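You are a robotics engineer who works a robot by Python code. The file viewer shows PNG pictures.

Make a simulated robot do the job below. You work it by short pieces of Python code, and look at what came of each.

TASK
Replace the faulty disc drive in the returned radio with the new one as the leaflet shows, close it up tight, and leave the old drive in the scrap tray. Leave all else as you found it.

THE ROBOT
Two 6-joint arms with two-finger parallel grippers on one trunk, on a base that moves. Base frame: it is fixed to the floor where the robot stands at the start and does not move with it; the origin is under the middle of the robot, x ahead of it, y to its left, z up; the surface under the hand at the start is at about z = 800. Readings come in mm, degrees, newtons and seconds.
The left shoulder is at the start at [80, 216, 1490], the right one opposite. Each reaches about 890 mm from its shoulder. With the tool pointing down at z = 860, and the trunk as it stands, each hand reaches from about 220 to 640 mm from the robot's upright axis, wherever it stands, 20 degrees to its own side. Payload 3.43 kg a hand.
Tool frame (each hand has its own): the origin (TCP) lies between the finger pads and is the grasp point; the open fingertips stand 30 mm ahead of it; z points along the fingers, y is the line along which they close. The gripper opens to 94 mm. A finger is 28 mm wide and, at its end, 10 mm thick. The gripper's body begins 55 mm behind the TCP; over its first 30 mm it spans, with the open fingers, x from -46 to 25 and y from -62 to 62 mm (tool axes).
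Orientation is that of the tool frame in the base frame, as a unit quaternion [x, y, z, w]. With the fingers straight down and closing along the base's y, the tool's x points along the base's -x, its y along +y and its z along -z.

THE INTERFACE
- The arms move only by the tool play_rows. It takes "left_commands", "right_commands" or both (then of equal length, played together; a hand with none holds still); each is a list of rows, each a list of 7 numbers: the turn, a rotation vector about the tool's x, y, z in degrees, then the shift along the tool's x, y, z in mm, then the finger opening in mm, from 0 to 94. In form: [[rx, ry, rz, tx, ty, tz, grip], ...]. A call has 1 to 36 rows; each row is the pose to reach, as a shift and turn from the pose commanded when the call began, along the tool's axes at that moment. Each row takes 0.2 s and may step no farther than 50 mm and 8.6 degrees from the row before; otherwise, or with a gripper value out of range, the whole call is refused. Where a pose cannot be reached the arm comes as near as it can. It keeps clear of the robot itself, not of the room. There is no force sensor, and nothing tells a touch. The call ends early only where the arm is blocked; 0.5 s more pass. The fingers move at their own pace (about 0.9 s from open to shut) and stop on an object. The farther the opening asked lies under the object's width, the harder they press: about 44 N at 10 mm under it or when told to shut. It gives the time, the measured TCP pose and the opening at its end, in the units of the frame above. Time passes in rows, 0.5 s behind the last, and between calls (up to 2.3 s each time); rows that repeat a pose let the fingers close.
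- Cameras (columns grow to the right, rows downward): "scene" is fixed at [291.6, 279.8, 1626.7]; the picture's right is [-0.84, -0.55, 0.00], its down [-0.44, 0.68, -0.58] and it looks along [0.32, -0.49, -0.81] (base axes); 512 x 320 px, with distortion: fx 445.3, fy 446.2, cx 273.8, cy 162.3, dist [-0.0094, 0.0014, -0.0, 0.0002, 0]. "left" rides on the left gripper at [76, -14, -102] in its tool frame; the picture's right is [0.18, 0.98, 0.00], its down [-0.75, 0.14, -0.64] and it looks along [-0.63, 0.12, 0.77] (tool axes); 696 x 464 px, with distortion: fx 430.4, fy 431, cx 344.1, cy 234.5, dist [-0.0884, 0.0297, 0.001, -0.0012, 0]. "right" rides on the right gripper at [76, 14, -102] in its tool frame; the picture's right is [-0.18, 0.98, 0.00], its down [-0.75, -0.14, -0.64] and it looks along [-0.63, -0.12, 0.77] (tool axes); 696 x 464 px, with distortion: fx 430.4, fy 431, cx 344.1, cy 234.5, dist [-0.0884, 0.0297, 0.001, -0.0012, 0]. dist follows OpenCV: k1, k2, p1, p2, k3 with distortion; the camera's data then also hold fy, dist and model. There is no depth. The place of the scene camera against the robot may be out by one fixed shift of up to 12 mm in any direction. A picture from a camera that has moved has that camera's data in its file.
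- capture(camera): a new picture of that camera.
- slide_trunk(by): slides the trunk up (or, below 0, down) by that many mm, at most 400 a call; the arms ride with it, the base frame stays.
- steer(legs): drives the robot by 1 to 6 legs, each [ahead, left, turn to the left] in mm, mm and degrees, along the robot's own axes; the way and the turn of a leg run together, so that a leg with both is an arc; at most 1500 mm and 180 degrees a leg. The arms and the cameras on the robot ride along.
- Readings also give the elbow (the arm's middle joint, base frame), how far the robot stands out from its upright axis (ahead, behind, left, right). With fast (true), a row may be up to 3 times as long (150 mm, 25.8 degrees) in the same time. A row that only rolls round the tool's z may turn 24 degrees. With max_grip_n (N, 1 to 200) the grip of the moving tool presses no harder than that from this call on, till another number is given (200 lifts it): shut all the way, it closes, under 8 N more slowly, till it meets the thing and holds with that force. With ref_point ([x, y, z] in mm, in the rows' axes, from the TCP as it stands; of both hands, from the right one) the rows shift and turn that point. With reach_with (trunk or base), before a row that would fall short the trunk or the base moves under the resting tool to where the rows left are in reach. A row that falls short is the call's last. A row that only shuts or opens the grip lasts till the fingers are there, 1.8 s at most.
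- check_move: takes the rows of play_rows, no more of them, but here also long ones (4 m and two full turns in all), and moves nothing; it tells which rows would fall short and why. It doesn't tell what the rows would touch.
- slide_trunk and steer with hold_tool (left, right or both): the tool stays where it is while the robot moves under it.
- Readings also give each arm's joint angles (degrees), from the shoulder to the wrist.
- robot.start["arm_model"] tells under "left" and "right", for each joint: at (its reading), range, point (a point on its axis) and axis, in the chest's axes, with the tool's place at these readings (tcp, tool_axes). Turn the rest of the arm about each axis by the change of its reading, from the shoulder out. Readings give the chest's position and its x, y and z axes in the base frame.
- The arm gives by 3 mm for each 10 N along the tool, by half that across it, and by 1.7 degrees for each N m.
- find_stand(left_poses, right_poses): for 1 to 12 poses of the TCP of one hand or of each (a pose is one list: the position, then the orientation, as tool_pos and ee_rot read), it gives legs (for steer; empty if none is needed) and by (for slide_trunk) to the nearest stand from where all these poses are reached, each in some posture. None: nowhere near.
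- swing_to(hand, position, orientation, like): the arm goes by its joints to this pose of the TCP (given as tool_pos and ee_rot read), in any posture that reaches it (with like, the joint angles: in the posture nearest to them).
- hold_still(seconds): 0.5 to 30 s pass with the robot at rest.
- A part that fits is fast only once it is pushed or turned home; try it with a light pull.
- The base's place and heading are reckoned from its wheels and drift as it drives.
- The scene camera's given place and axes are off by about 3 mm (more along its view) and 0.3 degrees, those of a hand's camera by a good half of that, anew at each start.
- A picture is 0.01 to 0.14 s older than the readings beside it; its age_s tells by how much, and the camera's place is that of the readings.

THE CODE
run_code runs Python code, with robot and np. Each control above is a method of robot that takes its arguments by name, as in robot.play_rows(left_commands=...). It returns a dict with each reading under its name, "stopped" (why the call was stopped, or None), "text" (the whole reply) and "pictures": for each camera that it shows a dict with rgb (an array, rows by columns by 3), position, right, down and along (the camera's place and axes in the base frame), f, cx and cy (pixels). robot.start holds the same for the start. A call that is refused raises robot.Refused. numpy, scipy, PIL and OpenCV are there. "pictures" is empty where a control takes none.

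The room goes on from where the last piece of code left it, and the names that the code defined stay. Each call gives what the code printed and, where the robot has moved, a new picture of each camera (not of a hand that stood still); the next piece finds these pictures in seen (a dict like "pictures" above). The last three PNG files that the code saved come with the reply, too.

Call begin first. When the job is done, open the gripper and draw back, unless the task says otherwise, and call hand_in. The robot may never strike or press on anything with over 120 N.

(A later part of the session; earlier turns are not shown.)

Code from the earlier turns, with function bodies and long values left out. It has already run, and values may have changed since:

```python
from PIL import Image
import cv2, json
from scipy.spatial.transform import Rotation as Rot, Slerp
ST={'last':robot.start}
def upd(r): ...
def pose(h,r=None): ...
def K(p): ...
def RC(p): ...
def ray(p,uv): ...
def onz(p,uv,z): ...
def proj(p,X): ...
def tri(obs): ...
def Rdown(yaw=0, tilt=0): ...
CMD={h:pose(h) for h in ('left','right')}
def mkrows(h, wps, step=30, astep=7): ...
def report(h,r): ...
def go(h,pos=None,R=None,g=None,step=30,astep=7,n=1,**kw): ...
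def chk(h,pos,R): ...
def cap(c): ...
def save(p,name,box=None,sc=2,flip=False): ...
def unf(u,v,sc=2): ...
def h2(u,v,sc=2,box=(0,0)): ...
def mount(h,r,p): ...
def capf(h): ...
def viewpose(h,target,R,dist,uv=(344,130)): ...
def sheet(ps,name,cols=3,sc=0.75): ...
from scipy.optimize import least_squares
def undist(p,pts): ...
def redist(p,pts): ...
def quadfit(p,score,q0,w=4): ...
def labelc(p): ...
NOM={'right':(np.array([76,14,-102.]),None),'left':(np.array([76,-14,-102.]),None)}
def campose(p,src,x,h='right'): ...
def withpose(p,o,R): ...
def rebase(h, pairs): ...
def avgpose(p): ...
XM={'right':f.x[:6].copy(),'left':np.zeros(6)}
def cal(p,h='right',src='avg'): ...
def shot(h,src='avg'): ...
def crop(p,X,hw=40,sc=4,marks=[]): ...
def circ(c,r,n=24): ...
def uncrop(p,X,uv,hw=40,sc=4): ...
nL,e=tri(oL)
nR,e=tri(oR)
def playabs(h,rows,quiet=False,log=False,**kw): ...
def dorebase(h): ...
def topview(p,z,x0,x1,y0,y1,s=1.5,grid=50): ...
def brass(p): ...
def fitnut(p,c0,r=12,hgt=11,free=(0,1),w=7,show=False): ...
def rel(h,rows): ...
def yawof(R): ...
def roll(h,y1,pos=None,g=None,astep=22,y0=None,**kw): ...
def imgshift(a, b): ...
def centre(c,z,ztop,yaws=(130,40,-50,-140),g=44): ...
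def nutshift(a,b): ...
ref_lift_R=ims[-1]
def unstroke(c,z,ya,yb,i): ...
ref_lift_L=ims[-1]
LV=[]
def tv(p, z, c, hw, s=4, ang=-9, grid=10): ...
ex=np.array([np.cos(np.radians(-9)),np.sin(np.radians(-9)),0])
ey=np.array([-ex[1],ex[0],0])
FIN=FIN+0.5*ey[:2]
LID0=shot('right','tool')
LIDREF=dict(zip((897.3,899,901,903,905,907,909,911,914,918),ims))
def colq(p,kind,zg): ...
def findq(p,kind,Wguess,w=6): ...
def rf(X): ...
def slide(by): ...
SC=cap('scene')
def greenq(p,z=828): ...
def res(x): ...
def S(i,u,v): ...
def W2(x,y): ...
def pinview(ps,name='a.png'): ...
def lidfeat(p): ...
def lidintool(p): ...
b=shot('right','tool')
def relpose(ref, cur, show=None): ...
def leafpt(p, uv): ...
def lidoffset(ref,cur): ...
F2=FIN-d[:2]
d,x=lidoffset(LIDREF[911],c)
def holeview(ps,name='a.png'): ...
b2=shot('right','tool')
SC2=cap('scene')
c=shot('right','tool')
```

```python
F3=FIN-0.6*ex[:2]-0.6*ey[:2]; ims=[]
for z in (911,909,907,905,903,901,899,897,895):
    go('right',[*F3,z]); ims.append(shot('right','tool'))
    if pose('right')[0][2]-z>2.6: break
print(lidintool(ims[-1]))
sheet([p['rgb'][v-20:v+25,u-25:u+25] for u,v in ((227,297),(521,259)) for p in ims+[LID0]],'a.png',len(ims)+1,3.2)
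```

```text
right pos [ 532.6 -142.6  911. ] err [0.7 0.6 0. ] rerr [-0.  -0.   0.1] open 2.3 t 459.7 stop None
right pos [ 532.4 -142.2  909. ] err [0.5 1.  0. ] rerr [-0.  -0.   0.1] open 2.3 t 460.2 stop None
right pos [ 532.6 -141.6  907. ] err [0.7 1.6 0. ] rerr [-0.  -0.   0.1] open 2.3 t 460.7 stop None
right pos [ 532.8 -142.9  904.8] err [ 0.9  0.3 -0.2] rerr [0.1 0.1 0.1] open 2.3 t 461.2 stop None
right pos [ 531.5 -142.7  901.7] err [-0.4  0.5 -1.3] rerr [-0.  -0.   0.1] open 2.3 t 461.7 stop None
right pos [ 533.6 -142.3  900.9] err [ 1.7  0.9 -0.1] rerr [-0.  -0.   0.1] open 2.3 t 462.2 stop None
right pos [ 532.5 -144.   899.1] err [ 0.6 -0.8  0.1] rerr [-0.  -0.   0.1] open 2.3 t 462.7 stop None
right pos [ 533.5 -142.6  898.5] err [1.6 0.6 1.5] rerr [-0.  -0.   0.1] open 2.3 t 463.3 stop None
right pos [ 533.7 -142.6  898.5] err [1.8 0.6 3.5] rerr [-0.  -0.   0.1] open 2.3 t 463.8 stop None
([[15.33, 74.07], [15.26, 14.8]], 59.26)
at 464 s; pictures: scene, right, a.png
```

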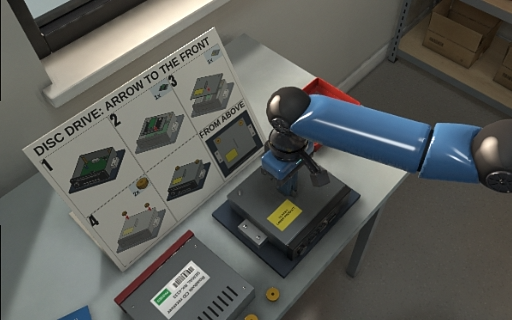

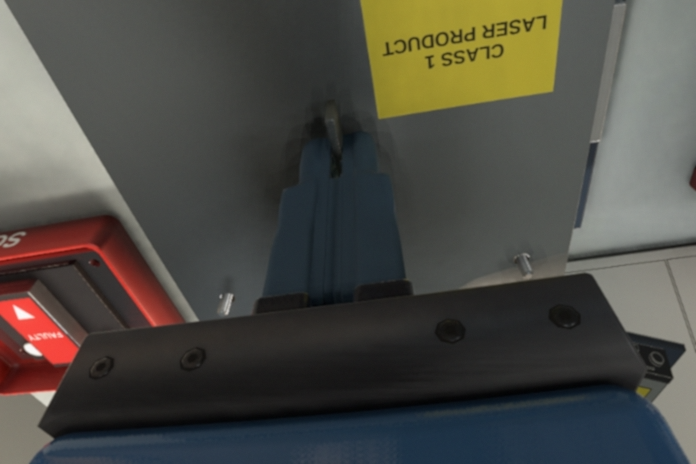

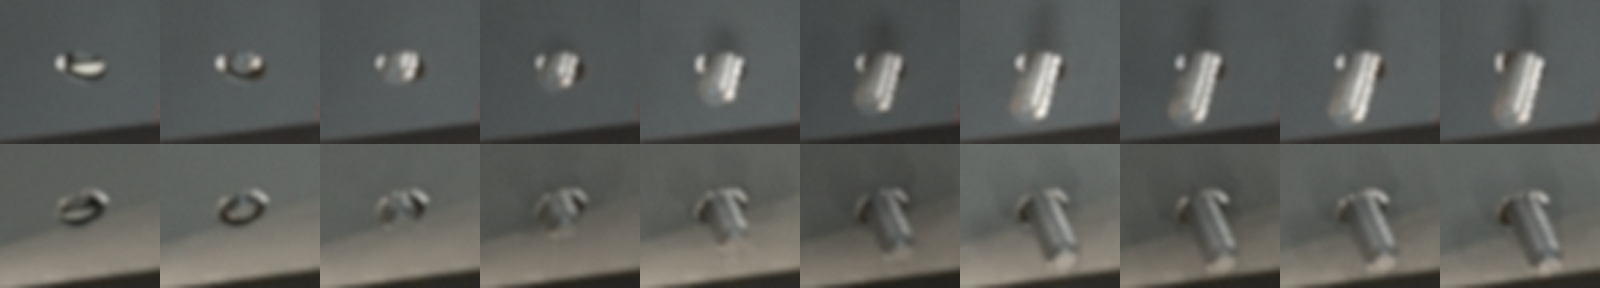

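```python
go('right',[*F3,897.5]); go('right',g=24,n=4); go('right',[*F3,930],step=10); 
go('right',[470,-140,960],g=94,log=True); a=shot('right','tool')
sheet([LV[5],a],'a.png',2,1)
go('right',[447,37.2,940],g=40,step=25,log=True)
go('right',[447,37.2,860],step=20,log=True)
ims=[]
for y in (-9,):
    p=shot('right','tool'); c=fitnut(p,[447,37.2,813.4]); print(c); ims.append(crop(p,c[0],50,4,[circ(c[0],12),c[0]]))
sheet(ims,'b.png',1,1)
```

```text
right pos [ 533.7 -142.7  898.5] err [1.8 0.5 1. ] rerr [-0.  -0.   0.1] open 2.3 t 464.1 stop None
right pos [ 533.9 -141.9  897.2] err [ 2.   1.3 -0.3] rerr [-0.  -0.   0.1] open 24.2 t 465.7 stop None
right pos [ 532.7 -143.7  930.2] err [ 0.8 -0.5  0.2] rerr [-0.  -0.   0.1] open 24.2 t 466.9 stop None
right pos [ 470.4 -140.8  959.7] err [ 0.4 -0.8 -0.3] rerr [ 0.2 -0.   0.1] open 94.0 t 468.2 stop None
right pos [448.6  36.8 940.4] err [ 1.6 -0.4  0.4] rerr [ 0.1 -0.   0.2] open 40.1 t 470.2 stop None
right pos [448.3  36.9 860.7] err [ 1.3 -0.3  0.7] rerr [0.  0.1 0.2] open 40.1 t 471.4 stop None
(array([449.8,  37. , 813.4]), -0.47, 74)
at 471 s; pictures: scene, right, a.png, b.png
```

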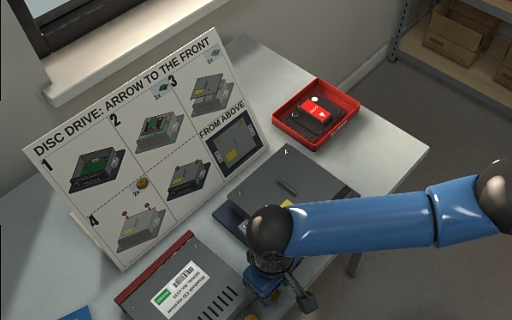

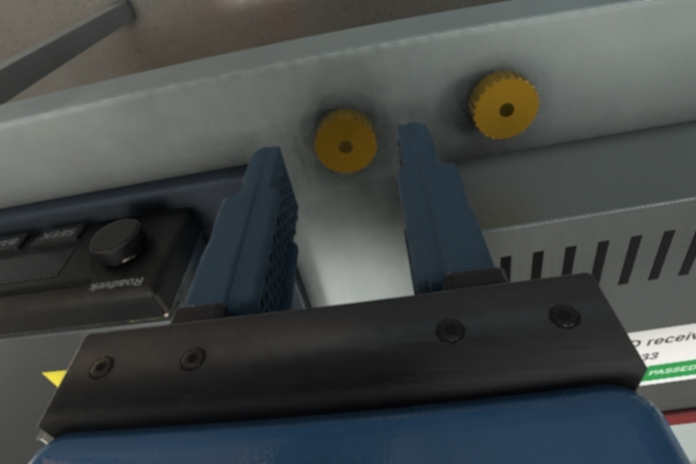

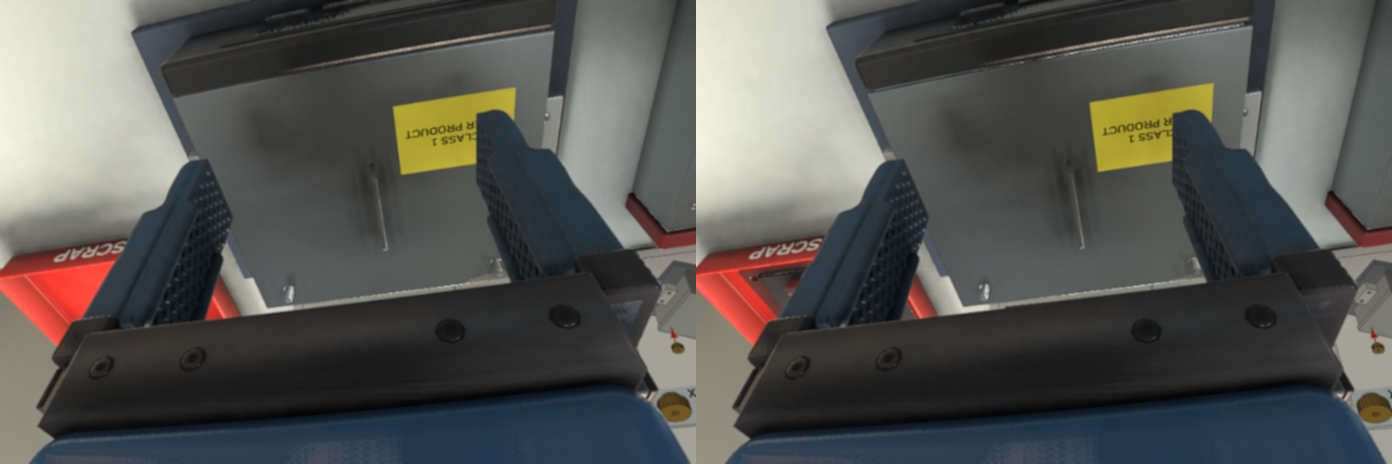

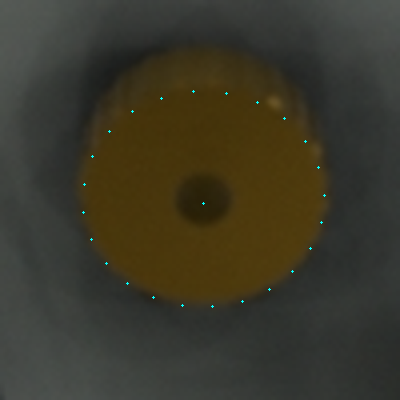

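```python
def toolcam(p):
    t,M=NOM['right']; x=XM['right']; q=withpose(p,(t+x[:3])*[-1,1,-1],np.diag([-1,1,-1])@M@Rot.from_rotvec(np.radians(x[3:])).as_matrix()); return q  # frame: x ahead, y left, z up, origin TCP
def holepx(p,guess=(344,186)):
    g=p['rgb'].astype(float)[...,:2].sum(2); u,v=guess
    for it in range(3):
        yy,xx=np.mgrid[:464,:696]; r=np.hypot(xx-u,(yy-v)*1.15); ring=np.median(g[(r>10)&(r<14)])
        w=np.clip((ring-g)/ring-0.08,0,0.2)*(r<11); u,v=(w*xx).sum()/w.sum(),(w*yy).sum()/w.sum()
    return round(u,1),round(v,1)
def nutintool(p,dz):
    return fitnut(toolcam(p),[0,0,-dz])
A2=np.array([448.0,37.2])
go('right',[*A2,832],step=6); p=shot('right','tool'); print(nutintool(p,18.5),holepx(p))
print('ref',holepx(ref_lift_R),holepx(ref_lift_L))
save(p,'a.png',(260,110,430,260),5)
```

```text
right pos [448.3  37.4 832.5] err [0.3 0.2 0.5] rerr [0.1 0.1 0.2] open 40.1 t 472.7 stop None
(array([ -0.1,  -0.5, -18.5]), -0.39, 74) (np.float64(342.2), np.float64(181.7))
ref (np.float64(342.5), np.float64(185.2)) (np.float64(341.9), np.float64(183.7))
at 473 s; pictures: scene, right, a.png
```

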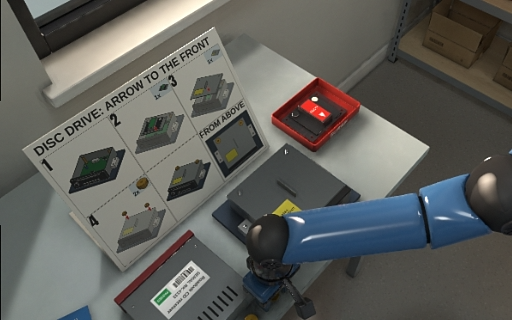

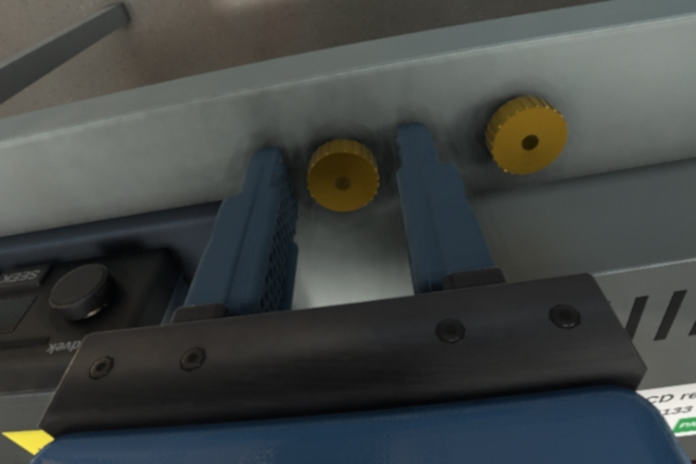

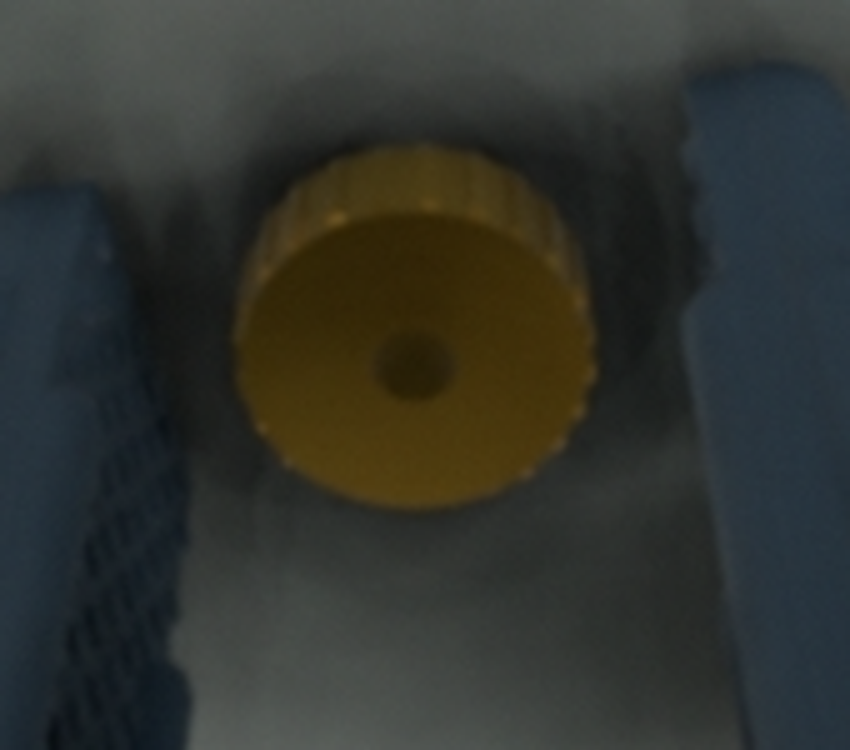

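```python
go('right',[*(A2+[0,-0.3]),832]); go('right',g=0); p=shot('right','tool'); print(holepx(p))
go('right',[*A2,860],step=8); go('right',[*A2,945]); 
sR=np.array([583.8,-222.0])
go('right',[*sR,945],step=25,log=True)
def studviews(c,z=936,yaws=(-120,-30,60,150)):
    out=[]; go('right',[*c,z],quiet=True)
    for y in yaws:
        roll('right',y,log=True); out.append(shot('right','tool'))
    sheet([crop(p,np.r_[p['tool'][0][:2],872],20,10,[np.r_[(p['tool'][0]+p['tool'][1].apply([0,0,60]))[:2],876]]) for p in out],'a.png',4,1); return out
SV=studviews(sR)
```

```text
right pos [448.3  37.5 832.7] err [0.3 0.6 0.7] rerr [0.  0.1 0.2] open 40.1 t 472.9 stop None
right pos [449.6  38.  831.3] err [ 1.6  1.1 -0.7] rerr [0.  0.1 0.2] open 22.3 t 473.7 stop None
(np.float64(343.9), np.float64(183.6))
right pos [448.5  37.5 859. ] err [ 0.5  0.3 -1. ] rerr [0.  0.1 0.2] open 22.3 t 474.9 stop None
right pos [446.8  37.9 944.8] err [-1.2  0.7 -0.2] rerr [0.  0.1 0.2] open 22.3 t 476.0 stop None
right pos [ 583.  -221.4  946.3] err [-0.8  0.6  1.3] rerr [0.  0.1 0.2] open 22.3 t 478.9 stop None
right pos [ 584.  -222.5  936.6] err [ 0.2 -0.5  0.6] rerr [-0.1  0.2 -0. ] open 22.3 t 481.0 stop None
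right pos [ 584.7 -221.5  935.7] err [ 0.9  0.5 -0.3] rerr [-0.1  0.   0.2] open 22.3 t 482.6 stop None
right pos [ 584.  -220.7  936.3] err [0.2 1.3 0.3] rerr [0.3 0.2 0.2] open 22.3 t 484.1 stop None
right pos [ 584.4 -221.   936.1] err [0.6 1.  0.1] rerr [-0.1 -0.1  0.3] open 22.3 t 485.4 stop None
at 485 s; pictures: scene, right, a.png
```

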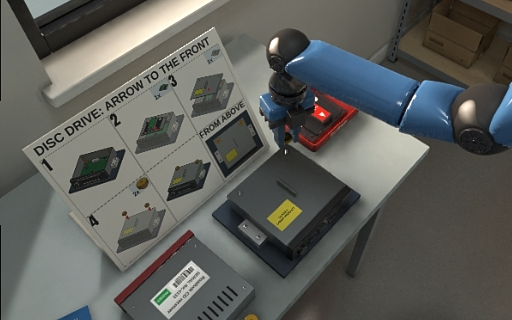

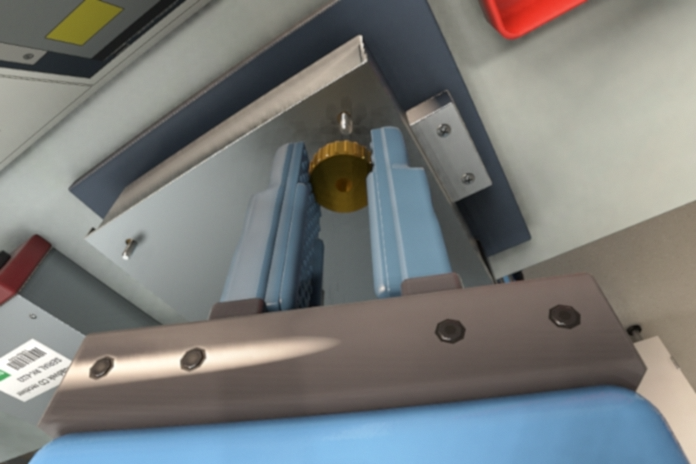

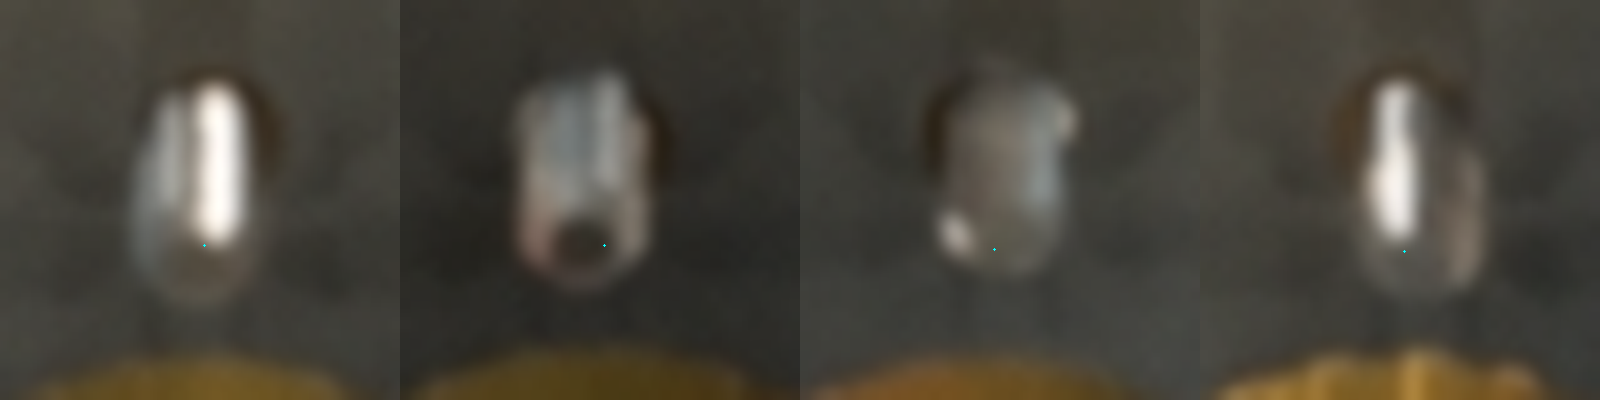

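```python
def studoff(SV,clicks):
    o=[]
    for p,uv in zip(SV,clicks):
        X=onz(p,uncrop(p,np.r_[p['tool'][0][:2],872],uv,20,10),876); o.append((X-(p['tool'][0]+p['tool'][1].apply([0,0,60])))[:2])
    print(np.round(o,2).tolist()); return np.mean(o,0)
off=studoff(SV,[(196,262),(181,245),(202,240),(222,255)]); print(off); assert np.linalg.norm(off)<3
sR2=sR+off; ims=[]
go('right',[*sR2,921],step=4); ims.append(shot('right','tool'))
go('right',[*sR2,911],step=3); ims.append(shot('right','tool'))
for z in (908,906,904,902,900,898,896):
    go('right',[*sR2,z]); ims.append(shot('right','tool')); print('   flow',round(imgshift(ims[-2],ims[-1]),2),holepx(ims[-1]))
    if pose('right')[0][2]-z>2.6: break
sheet([q['rgb'][90:240,270:420] for q in [ref_lift_R]+ims],'a.png',5,2.1)
```

```text
[[-0.75, -0.36], [-0.62, -0.73], [-0.51, -0.08], [-0.65, -0.44]]
[-0.6 -0.4]
right pos [ 583.7 -221.7  920.5] err [ 0.5  0.7 -0.5] rerr [-0.1  0.   0.4] open 22.3 t 486.6 stop None
right pos [ 584.  -222.8  911.1] err [ 0.8 -0.4  0.1] rerr [-0.2 -0.1  0.5] open 22.3 t 487.9 stop None
right pos [ 583.8 -222.   908.1] err [0.6 0.4 0.1] rerr [-0.2 -0.1  0.4] open 22.3 t 488.5 stop None
   flow 2.35 (np.float64(341.9), np.float64(183.2))
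right pos [ 582.8 -222.1  906.9] err [-0.4  0.3  0.9] rerr [-0.2 -0.1  0.4] open 22.3 t 489.0 stop None
   flow 3.0 (np.float64(342.0), np.float64(183.2))
right pos [ 583.8 -222.   903.3] err [ 0.6  0.4 -0.7] rerr [-0.2 -0.1  0.5] open 22.3 t 489.6 stop None
   flow 3.25 (np.float64(341.8), np.float64(183.4))
right pos [ 584.  -222.6  902.2] err [ 0.8 -0.2  0.2] rerr [-0.  -0.1  0.3] open 22.3 t 490.1 stop None
   flow 1.41 (np.float64(341.7), np.float64(183.7))
right pos [ 583.  -221.8  901.1] err [-0.2  0.6  1.1] rerr [-0.  -0.1  0.4] open 22.3 t 490.5 stop None
   flow 2.45 (np.float64(341.6), np.float64(183.8))
right pos [ 583.4 -220.9  898.1] err [0.2 1.5 0.1] rerr [-0.   0.   0.3] open 22.3 t 491.0 stop None
   flow 2.09 (np.float64(341.9), np.float64(183.6))
right pos [ 583.3 -220.8  898.1] err [0.1 1.6 2.1] rerr [-0.1 -0.1  0.3] open 22.3 t 491.4 stop None
   flow 0.8 (np.float64(341.9), np.float64(183.5))
at 491 s; pictures: scene, right, a.png
```

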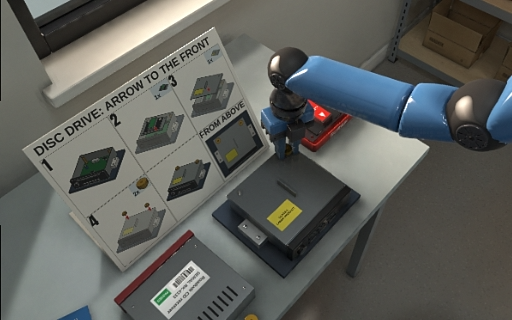

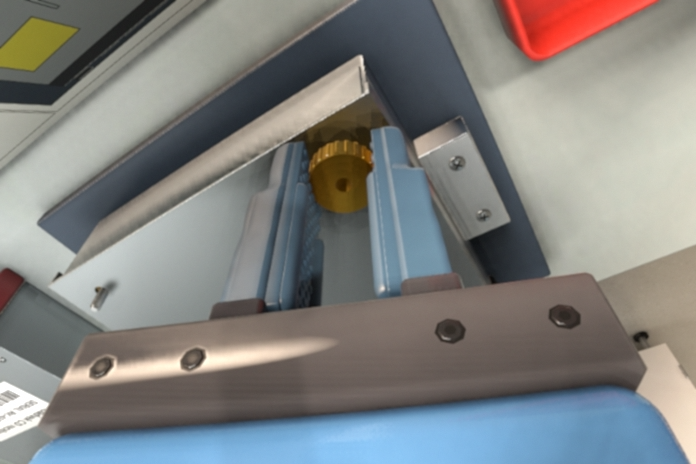

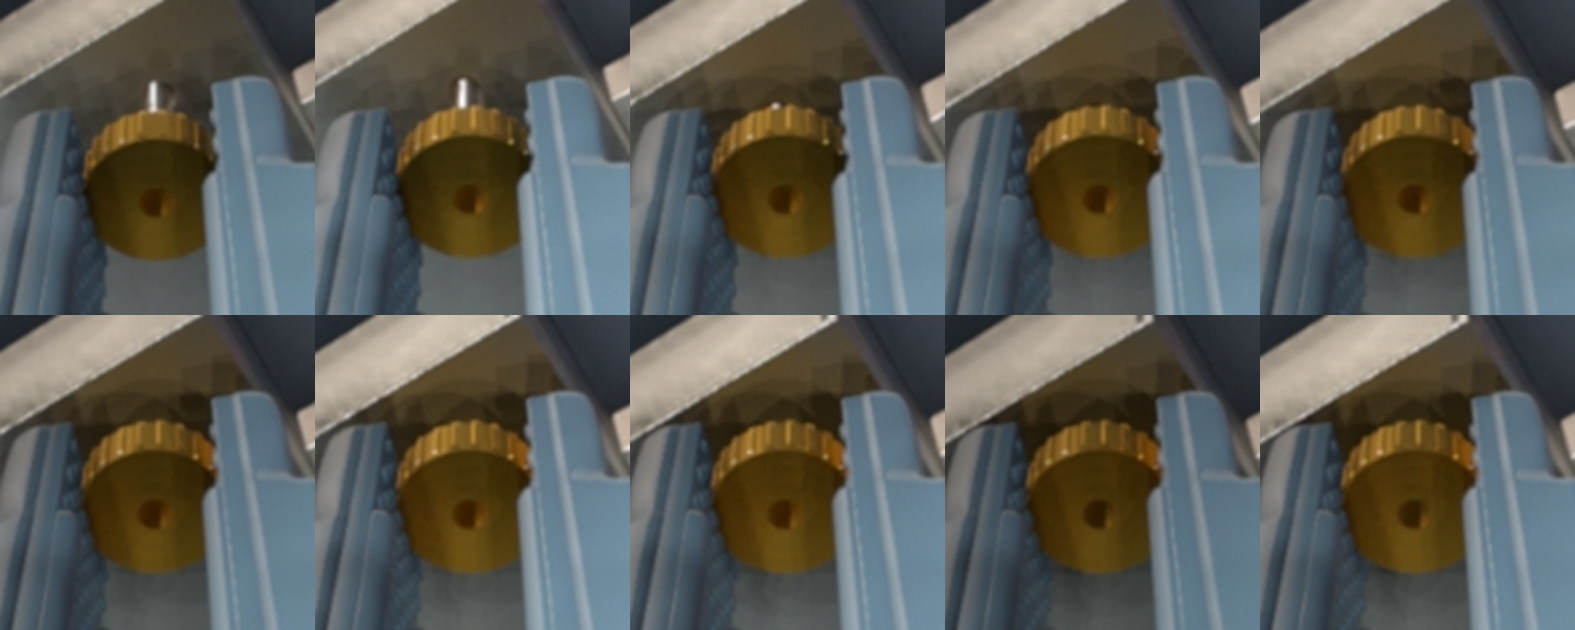

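```python
def lag(): return float((CMD['right'][1].inv()*pose('right')[1]).as_rotvec(degrees=True)[2])
go('right',[*sR2,896.8])
for y in (75,0,-75,-150): roll('right',y,astep=10)
a=shot('right','tool'); go('right',[*sR2,902],n=2); b=shot('right','tool'); print('flow',imgshift(a,b),holepx(a),holepx(b))
go('right',[*sR2,897.5])
```

```text
right pos [ 583.4 -220.9  898.1] err [0.2 1.5 1.3] rerr [-0.1 -0.1  0.3] open 22.3 t 491.8 stop None
right pos [ 583.3 -221.4  898.7] err [0.1 1.  1.9] rerr [-0.1 -0.1  0.1] open 22.3 t 493.8 stop None
right pos [ 584.5 -221.9  898.3] err [1.3 0.5 1.5] rerr [-0.1 -0.1  0.2] open 22.3 t 495.7 stop None
right pos [ 584.  -223.4  898.3] err [ 0.8 -1.   1.5] rerr [-0.1 -0.1  0.1] open 22.3 t 497.6 stop None
right pos [ 583.9 -223.5  897.5] err [ 0.7 -1.1  0.7] rerr [-0.2 -0.2 -0. ] open 22.3 t 499.5 stop None
right pos [ 583.9 -223.5  897.5] err [ 0.7 -1.1 -4.5] rerr [-0.1 -0.2 -0.1] open 22.3 t 500.0 stop None
flow 0.7187699675559998 (np.float64(343.8), np.float64(184.0)) (np.float64(343.8), np.float64(184.0))
right pos [ 583.9 -223.5  897.5] err [ 0.7 -1.1  0. ] rerr [-0.1 -0.2 -0.1] open 22.3 t 500.5 stop None
at 501 s; pictures: scene, right
```

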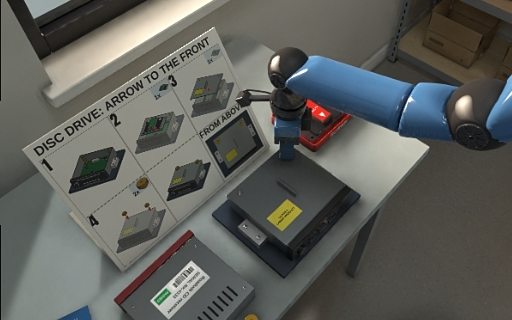

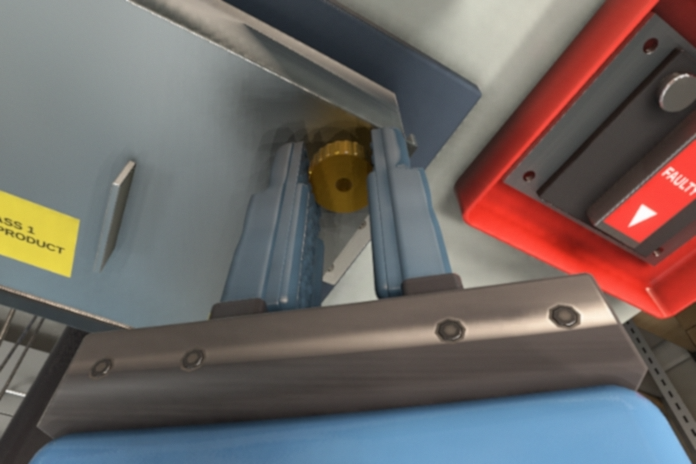

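```python
def screwstroke(c,ya,yb,z=897.3,inc=37.5,thr=0.8,keep=None):
    go('right',[*c,z],quiet=True); go('right',g=36,quiet=True); roll('right',ya,quiet=True); go('right',g=0,quiet=True)
    go('right',[*c,z-0.7],quiet=True); l0=lag(); out=[]; y=ya
    print('open',ST['last']['right_opening'],'z',pose('right')[0][2],'lag0',round(l0,2),end=' | ')
    while y>yb+1e-6:
        y=max(yb,y-inc); roll('right',y,astep=8,quiet=True); l=lag(); out.append(round(l,2))
        if keep is not None: keep.append(shot('right','tool'))
        if abs(l)>thr: break
    print(out,'z',pose('right')[0][2],'open',ST['last']['right_opening'],'yaw',y); return abs(l)>thr,y
tot=300
for i in range(2):
    t,y=screwstroke(sR2+[0.4,0],150,-150); tot+=150-y
    if t: break
print(t,tot)
```

```text
open 21.9 z 896.8 lag0 -0.09 | [0.33, 0.27, 0.3, 0.11, 0.2, 0.3, -0.07, 0.2] z 896.3 open 21.9 yaw -150
open 22.2 z 897.8 lag0 -0.09 | [0.33, 0.27, 0.3, 0.11, -0.05, 0.05, 0.09, 0.2] z 896.7 open 22.2 yaw -150
False 900
at 533 s; pictures: scene
```

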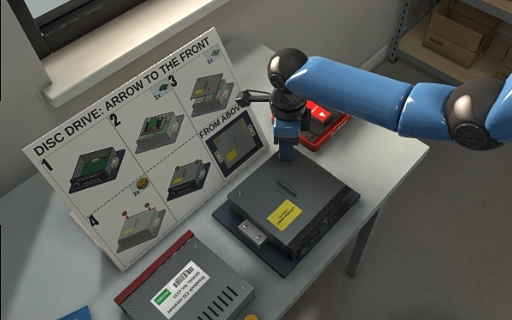

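```python
for i in range(2):
    kp=[]; t,y=screwstroke(sR2+[0.4,0],150,-150,inc=20,thr=0.6,keep=kp); tot+=150-y
    if t: break
print(t,tot)
sheet([q['rgb'][125:225,295:395] for q in kp[-12:]],'a.png',6,2.6)
```

```text
open 22.6 z 896.3 lag0 -0.09 | [-0.2, -0.2, -0.16, -0.05, 0.05, -0.02, -0.21, -0.13, -0.2, -0.1, -0.2, 0.0, -0.05, -0.16, -0.27] z 895.9 open 22.6 yaw -150
open 22.2 z 898.2 lag0 -0.2 | [0.05, 0.21, -0.08, -0.05, -0.05, 0.34, -0.1, 0.33, -0.09, -0.1, 0.05, 0.08, -0.05, -0.16, -0.27] z 896.0 open 22.2 yaw -150
False 1500
at 572 s; pictures: scene, a.png
```

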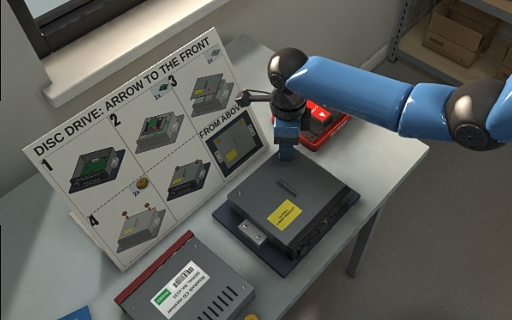

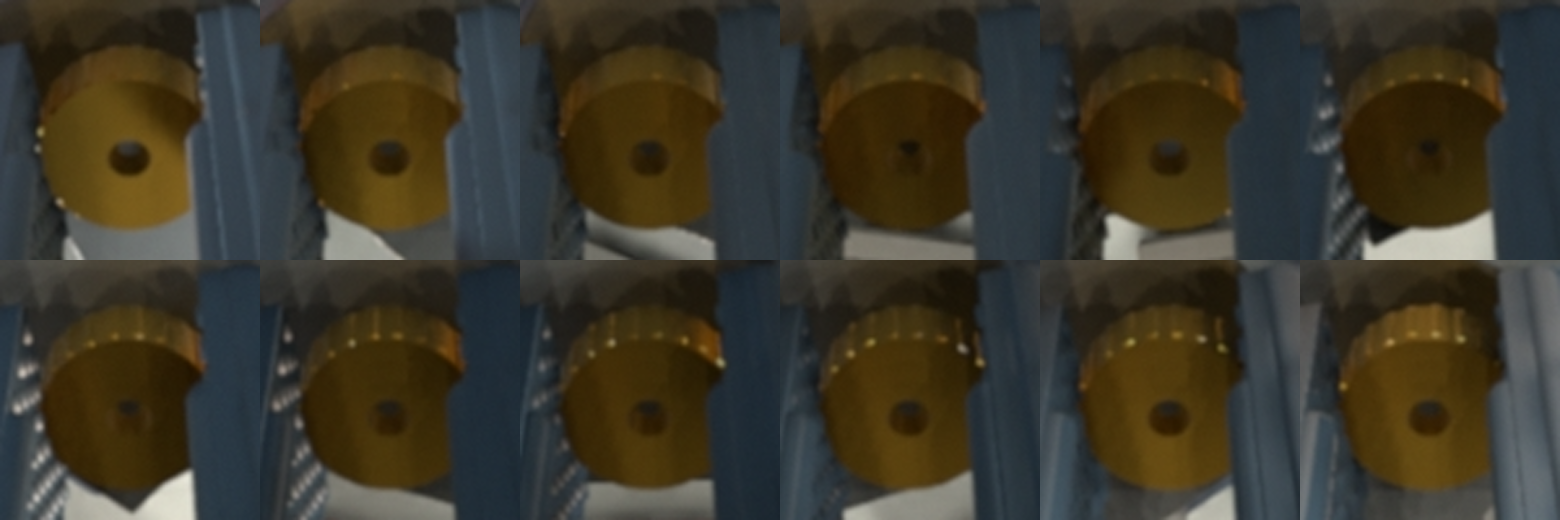

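```python
kp=[]; t,y=screwstroke(sR2+[0.4,0],150,-150,z=897.0,inc=20,thr=0.6,keep=kp); tot+=150-y
print(t,tot)
sheet([q['rgb'][125:225,295:395] for q in kp[-18:]],'a.png',6,2.6)
```

```text
open 22.4 z 896.4 lag0 -0.2 | [-0.61] z 896.4 open 22.4 yaw 130
True 1520
at 578 s; pictures: scene, right, a.png
```

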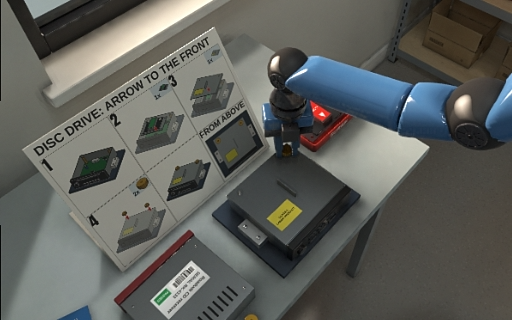

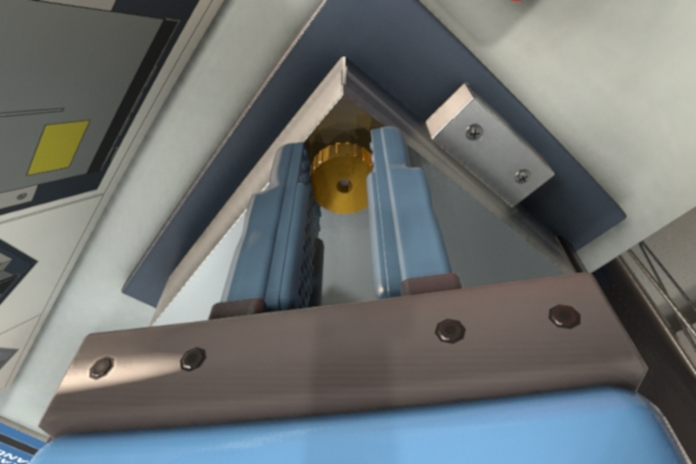

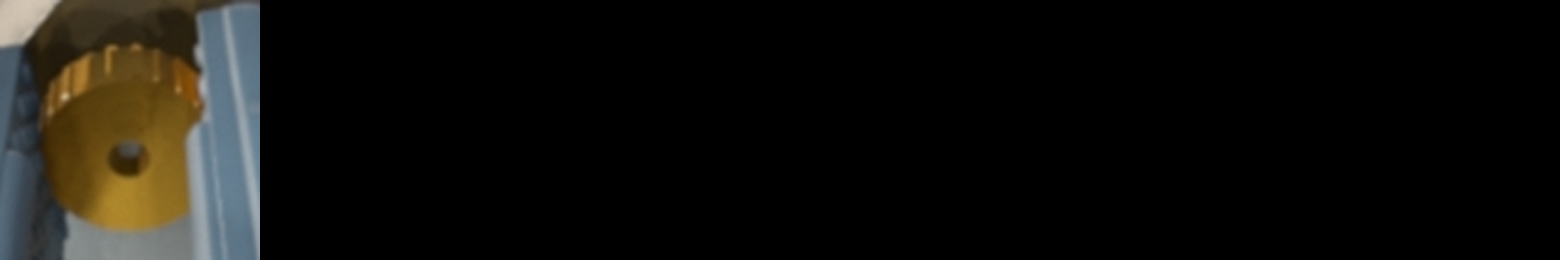

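```python
def knurlstrip(p,dz=18.3):
    q=toolcam(p); c=fitnut(q,[0,0,-dz])[0] if False else np.array([0,0,-dz]); 
    h=holepx(p); c=onz(q,(h[0],h[1]+0.8),-dz)
    th=np.radians(np.arange(125,235,0.25)); zz=np.arange(-11,2,0.125); T,Z=np.meshgrid(th,zz)
    u=proj(q,np.c_[c[0]+11.8*np.cos(T.ravel()),c[1]+11.8*np.sin(T.ravel()),c[2]+Z.ravel()])
    return cv2.remap(p['rgb'],u[:,0].reshape(T.shape).astype(np.float32),u[:,1].reshape(T.shape).astype(np.float32),cv2.INTER_CUBIC)[::2,::-1]
for y in (125,120,115,110,105,100):
    roll('right',y,astep=5,quiet=True); kp.append(shot('right','tool')); print(y,round(lag(),2),ST['last']['right_opening'],pose('right')[0])
    if abs(lag())>2.0: break
sheet([knurlstrip(q) for q in kp],'a.png',1,2)
```

```text
125 -0.49 22.4 [ 583.5 -223.1  896.4]
120 -0.51 22.4 [ 583.4 -223.2  896.4]
115 -0.58 22.4 [ 583.4 -223.2  896.4]
110 -0.52 22.4 [ 583.4 -223.2  896.4]
105 -0.53 22.4 [ 583.3 -223.2  896.4]
100 -0.71 22.4 [ 583.3 -223.3  896.4]
at 581 s; pictures: scene, right, a.png
```

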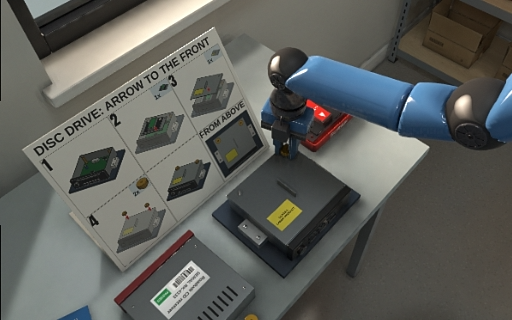

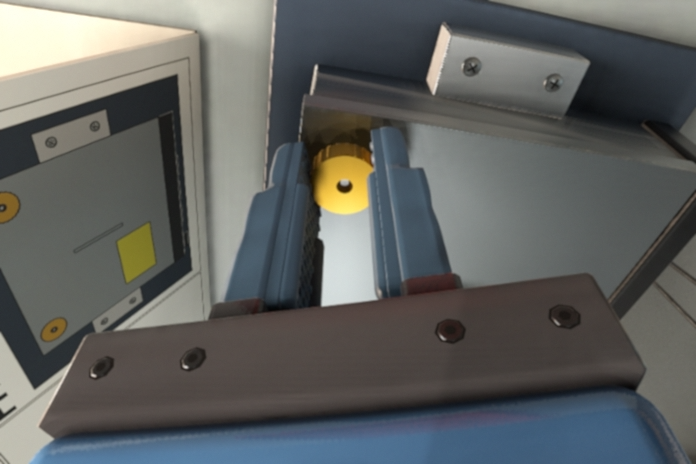

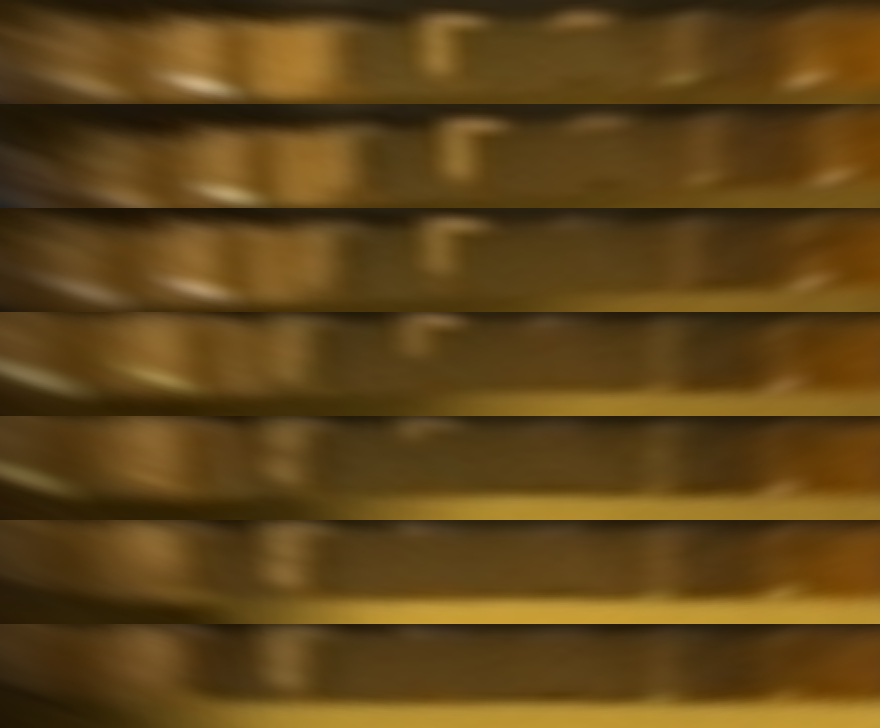

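```python
def knurlstrip(p,dz=18.3,h=(344.5,185)):
    q=toolcam(p); c=onz(q,h,-dz)
    th=np.radians(np.arange(125,235,0.25)); zz=np.arange(-13,2,0.125); T,Z=np.meshgrid(th,zz)
    u=proj(q,np.c_[c[0]+11.8*np.cos(T.ravel()),c[1]+11.8*np.sin(T.ravel()),c[2]+Z.ravel()])
    im=cv2.remap(p['rgb'],u[:,0].reshape(T.shape).astype(np.float32),u[:,1].reshape(T.shape).astype(np.float32),cv2.INTER_CUBIC)[::3,::-1]
    return np.clip(im*1.6,0,255).astype(np.uint8)
def jl():
    j=ST['last']['right_joint angles']; return round(j[0]+j[6]+yawof(CMD['right'][1]),2)
print(jl())
for y in (95,90,85,80,75,70,65,60):
    roll('right',y,astep=5,quiet=True); kp.append(shot('right','tool')); print(y,round(lag(),2),jl(),ST['last']['right_opening'],pose('right')[0])
    if abs(lag())>1.6: break
sheet([knurlstrip(q) for q in kp],'a.png',1,2)
```

```text
-0.7
95 -0.68 -0.6 22.4 [ 583.2 -223.3  896.4]
90 -0.65 -0.6 22.4 [ 583.2 -223.3  896.4]
85 -0.7 -0.7 22.4 [ 583.1 -223.3  896.4]
80 -0.67 -0.6 22.4 [ 583.1 -223.2  896.4]
75 -0.78 -0.9 22.4 [ 583.1 -223.2  896.4]
70 -0.46 -0.4 22.4 [ 583.1 -223.1  896.4]
65 -0.5 -0.5 22.4 [ 583.1 -223.   896.4]
60 -0.77 -0.7 22.4 [ 583.1 -223.   896.3]
at 586 s; pictures: scene, right, a.png
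```

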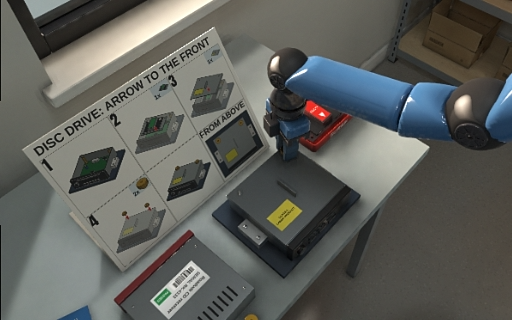

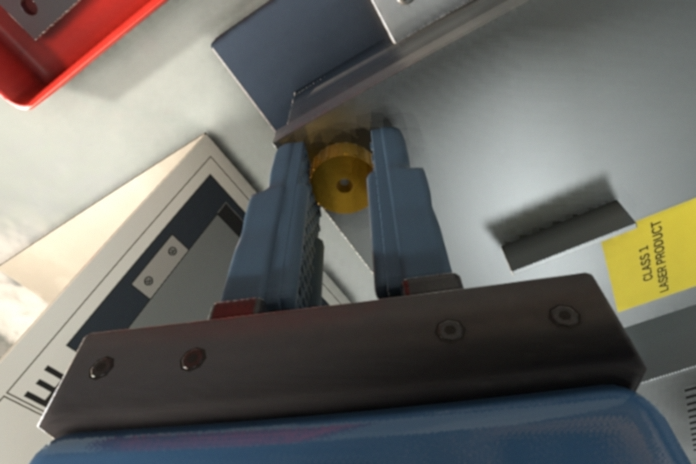

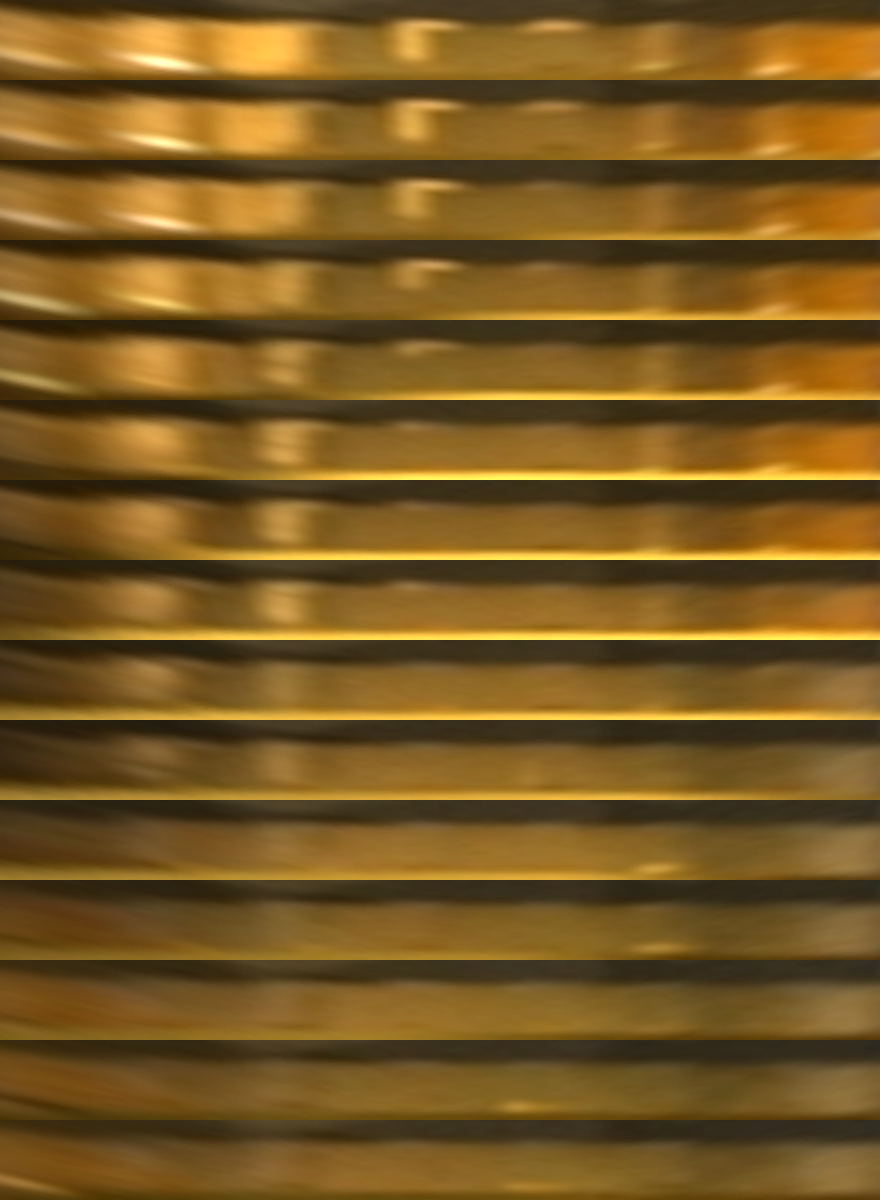

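```python
kp=kp[-1:]
for y in range(50,-70,-10):
    roll('right',y,astep=5,quiet=True); kp.append(shot('right','tool')); print(y,round(lag(),2),jl(),ST['last']['right_opening'],pose('right')[0])
    if abs(lag())>1.3: break
sheet([knurlstrip(q) for q in kp],'a.png',1,2)
```

```text
50 -0.57 -0.6 22.4 [ 583.1 -222.9  896.3]
40 -0.86 -0.8 22.4 [ 583.1 -222.9  896.3]
30 -0.63 -0.6 22.4 [ 583.2 -222.8  896.3]
20 -0.73 -0.8 22.4 [ 583.4 -222.7  896.3]
10 -0.67 -0.7 22.5 [ 583.5 -222.7  896.3]
0 -0.8 -0.7 22.8 [ 583.7 -222.8  896.2]
-10 -0.24 -0.2 22.2 [ 583.8 -222.8  896.1]
-20 -0.77 -0.7 22.1 [ 584.6 -222.2  897.1]
-30 -0.57 -0.6 22.6 [ 583.3 -222.   895.8]
-40 -0.38 -0.4 22.7 [ 583.3 -222.   895.8]
-50 -0.46 -0.4 22.3 [ 583.4 -222.2  895.7]
-60 -0.67 -0.7 22.3 [ 583.4 -222.3  895.6]
at 595 s; pictures: scene, right, a.png
```

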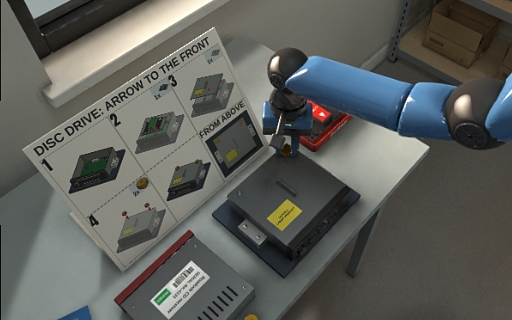

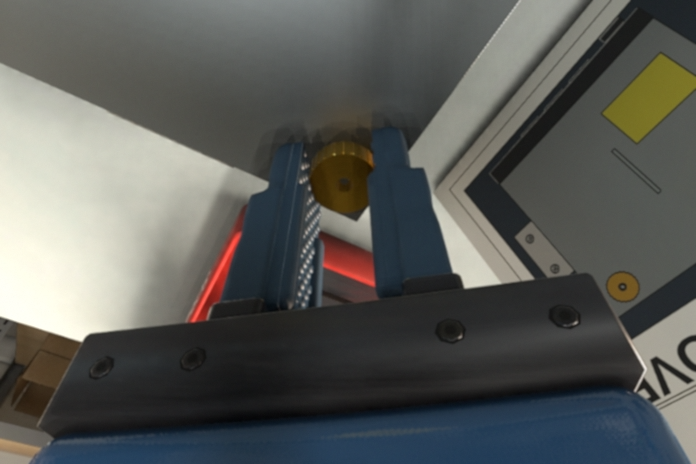

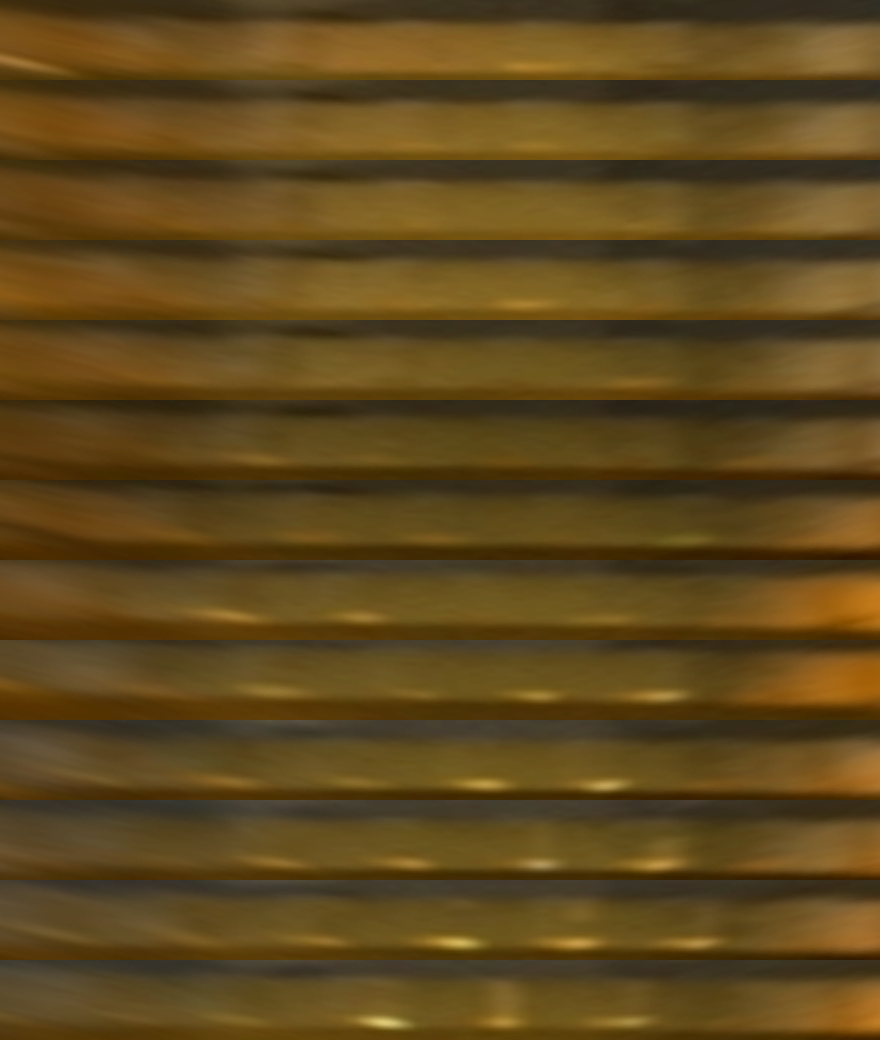

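```python
def knurlworld(p,c):
    n=fitnut(p,c)[0]; y0=yawof(p['tool'][1]); base=round(y0/10)*10
    th=np.radians(base+np.arange(115,245,0.25)); zz=np.arange(-13,2,0.125); T,Z=np.meshgrid(th,zz)
    u=proj(p,np.c_[n[0]+11.8*np.cos(T.ravel()),n[1]+11.8*np.sin(T.ravel()),n[2]+Z.ravel()])
    im=cv2.remap(p['rgb'],u[:,0].reshape(T.shape).astype(np.float32),u[:,1].reshape(T.shape).astype(np.float32),cv2.INTER_CUBIC)[::2,::-1]
    return np.clip(im*1.5,0,255).astype(np.uint8)
def tighttest(c,cn,y0,turns,z=897.8):
    go('right',[*c,z],quiet=True); go('right',g=38,quiet=True); roll('right',y0,quiet=True); ps=[shot('right','tool')]
    for t in turns:
        go('right',g=0,quiet=True); l0=jl(); roll('right',y0-t,astep=4,quiet=True); print('turn',t,'lag',l0,jl(),ST['last']['right_opening'],pose('right')[0])
        go('right',g=38,quiet=True); roll('right',y0,quiet=True); ps.append(shot('right','tool'))
    sheet([knurlworld(q,cn) for q in ps],'a.png',1,2); sheet([q['rgb'][125:225,295:395] for q in ps],'b.png',len(ps),3.5); return ps
ps=tighttest(sR2+[0.3,0],[583.7,-222.3,878.2],150,(22,37,52))
```

```text
turn 22 lag -0.2 -0.3 22.2 [ 584.4 -220.6  898.4]
turn 37 lag 0.1 -0.8 22.8 [ 584.1 -222.9  899. ]
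turn 52 lag -0.1 -0.2 22.4 [ 584.3 -222.8  896.9]
at 612 s; pictures: scene, right, a.png, b.png
```

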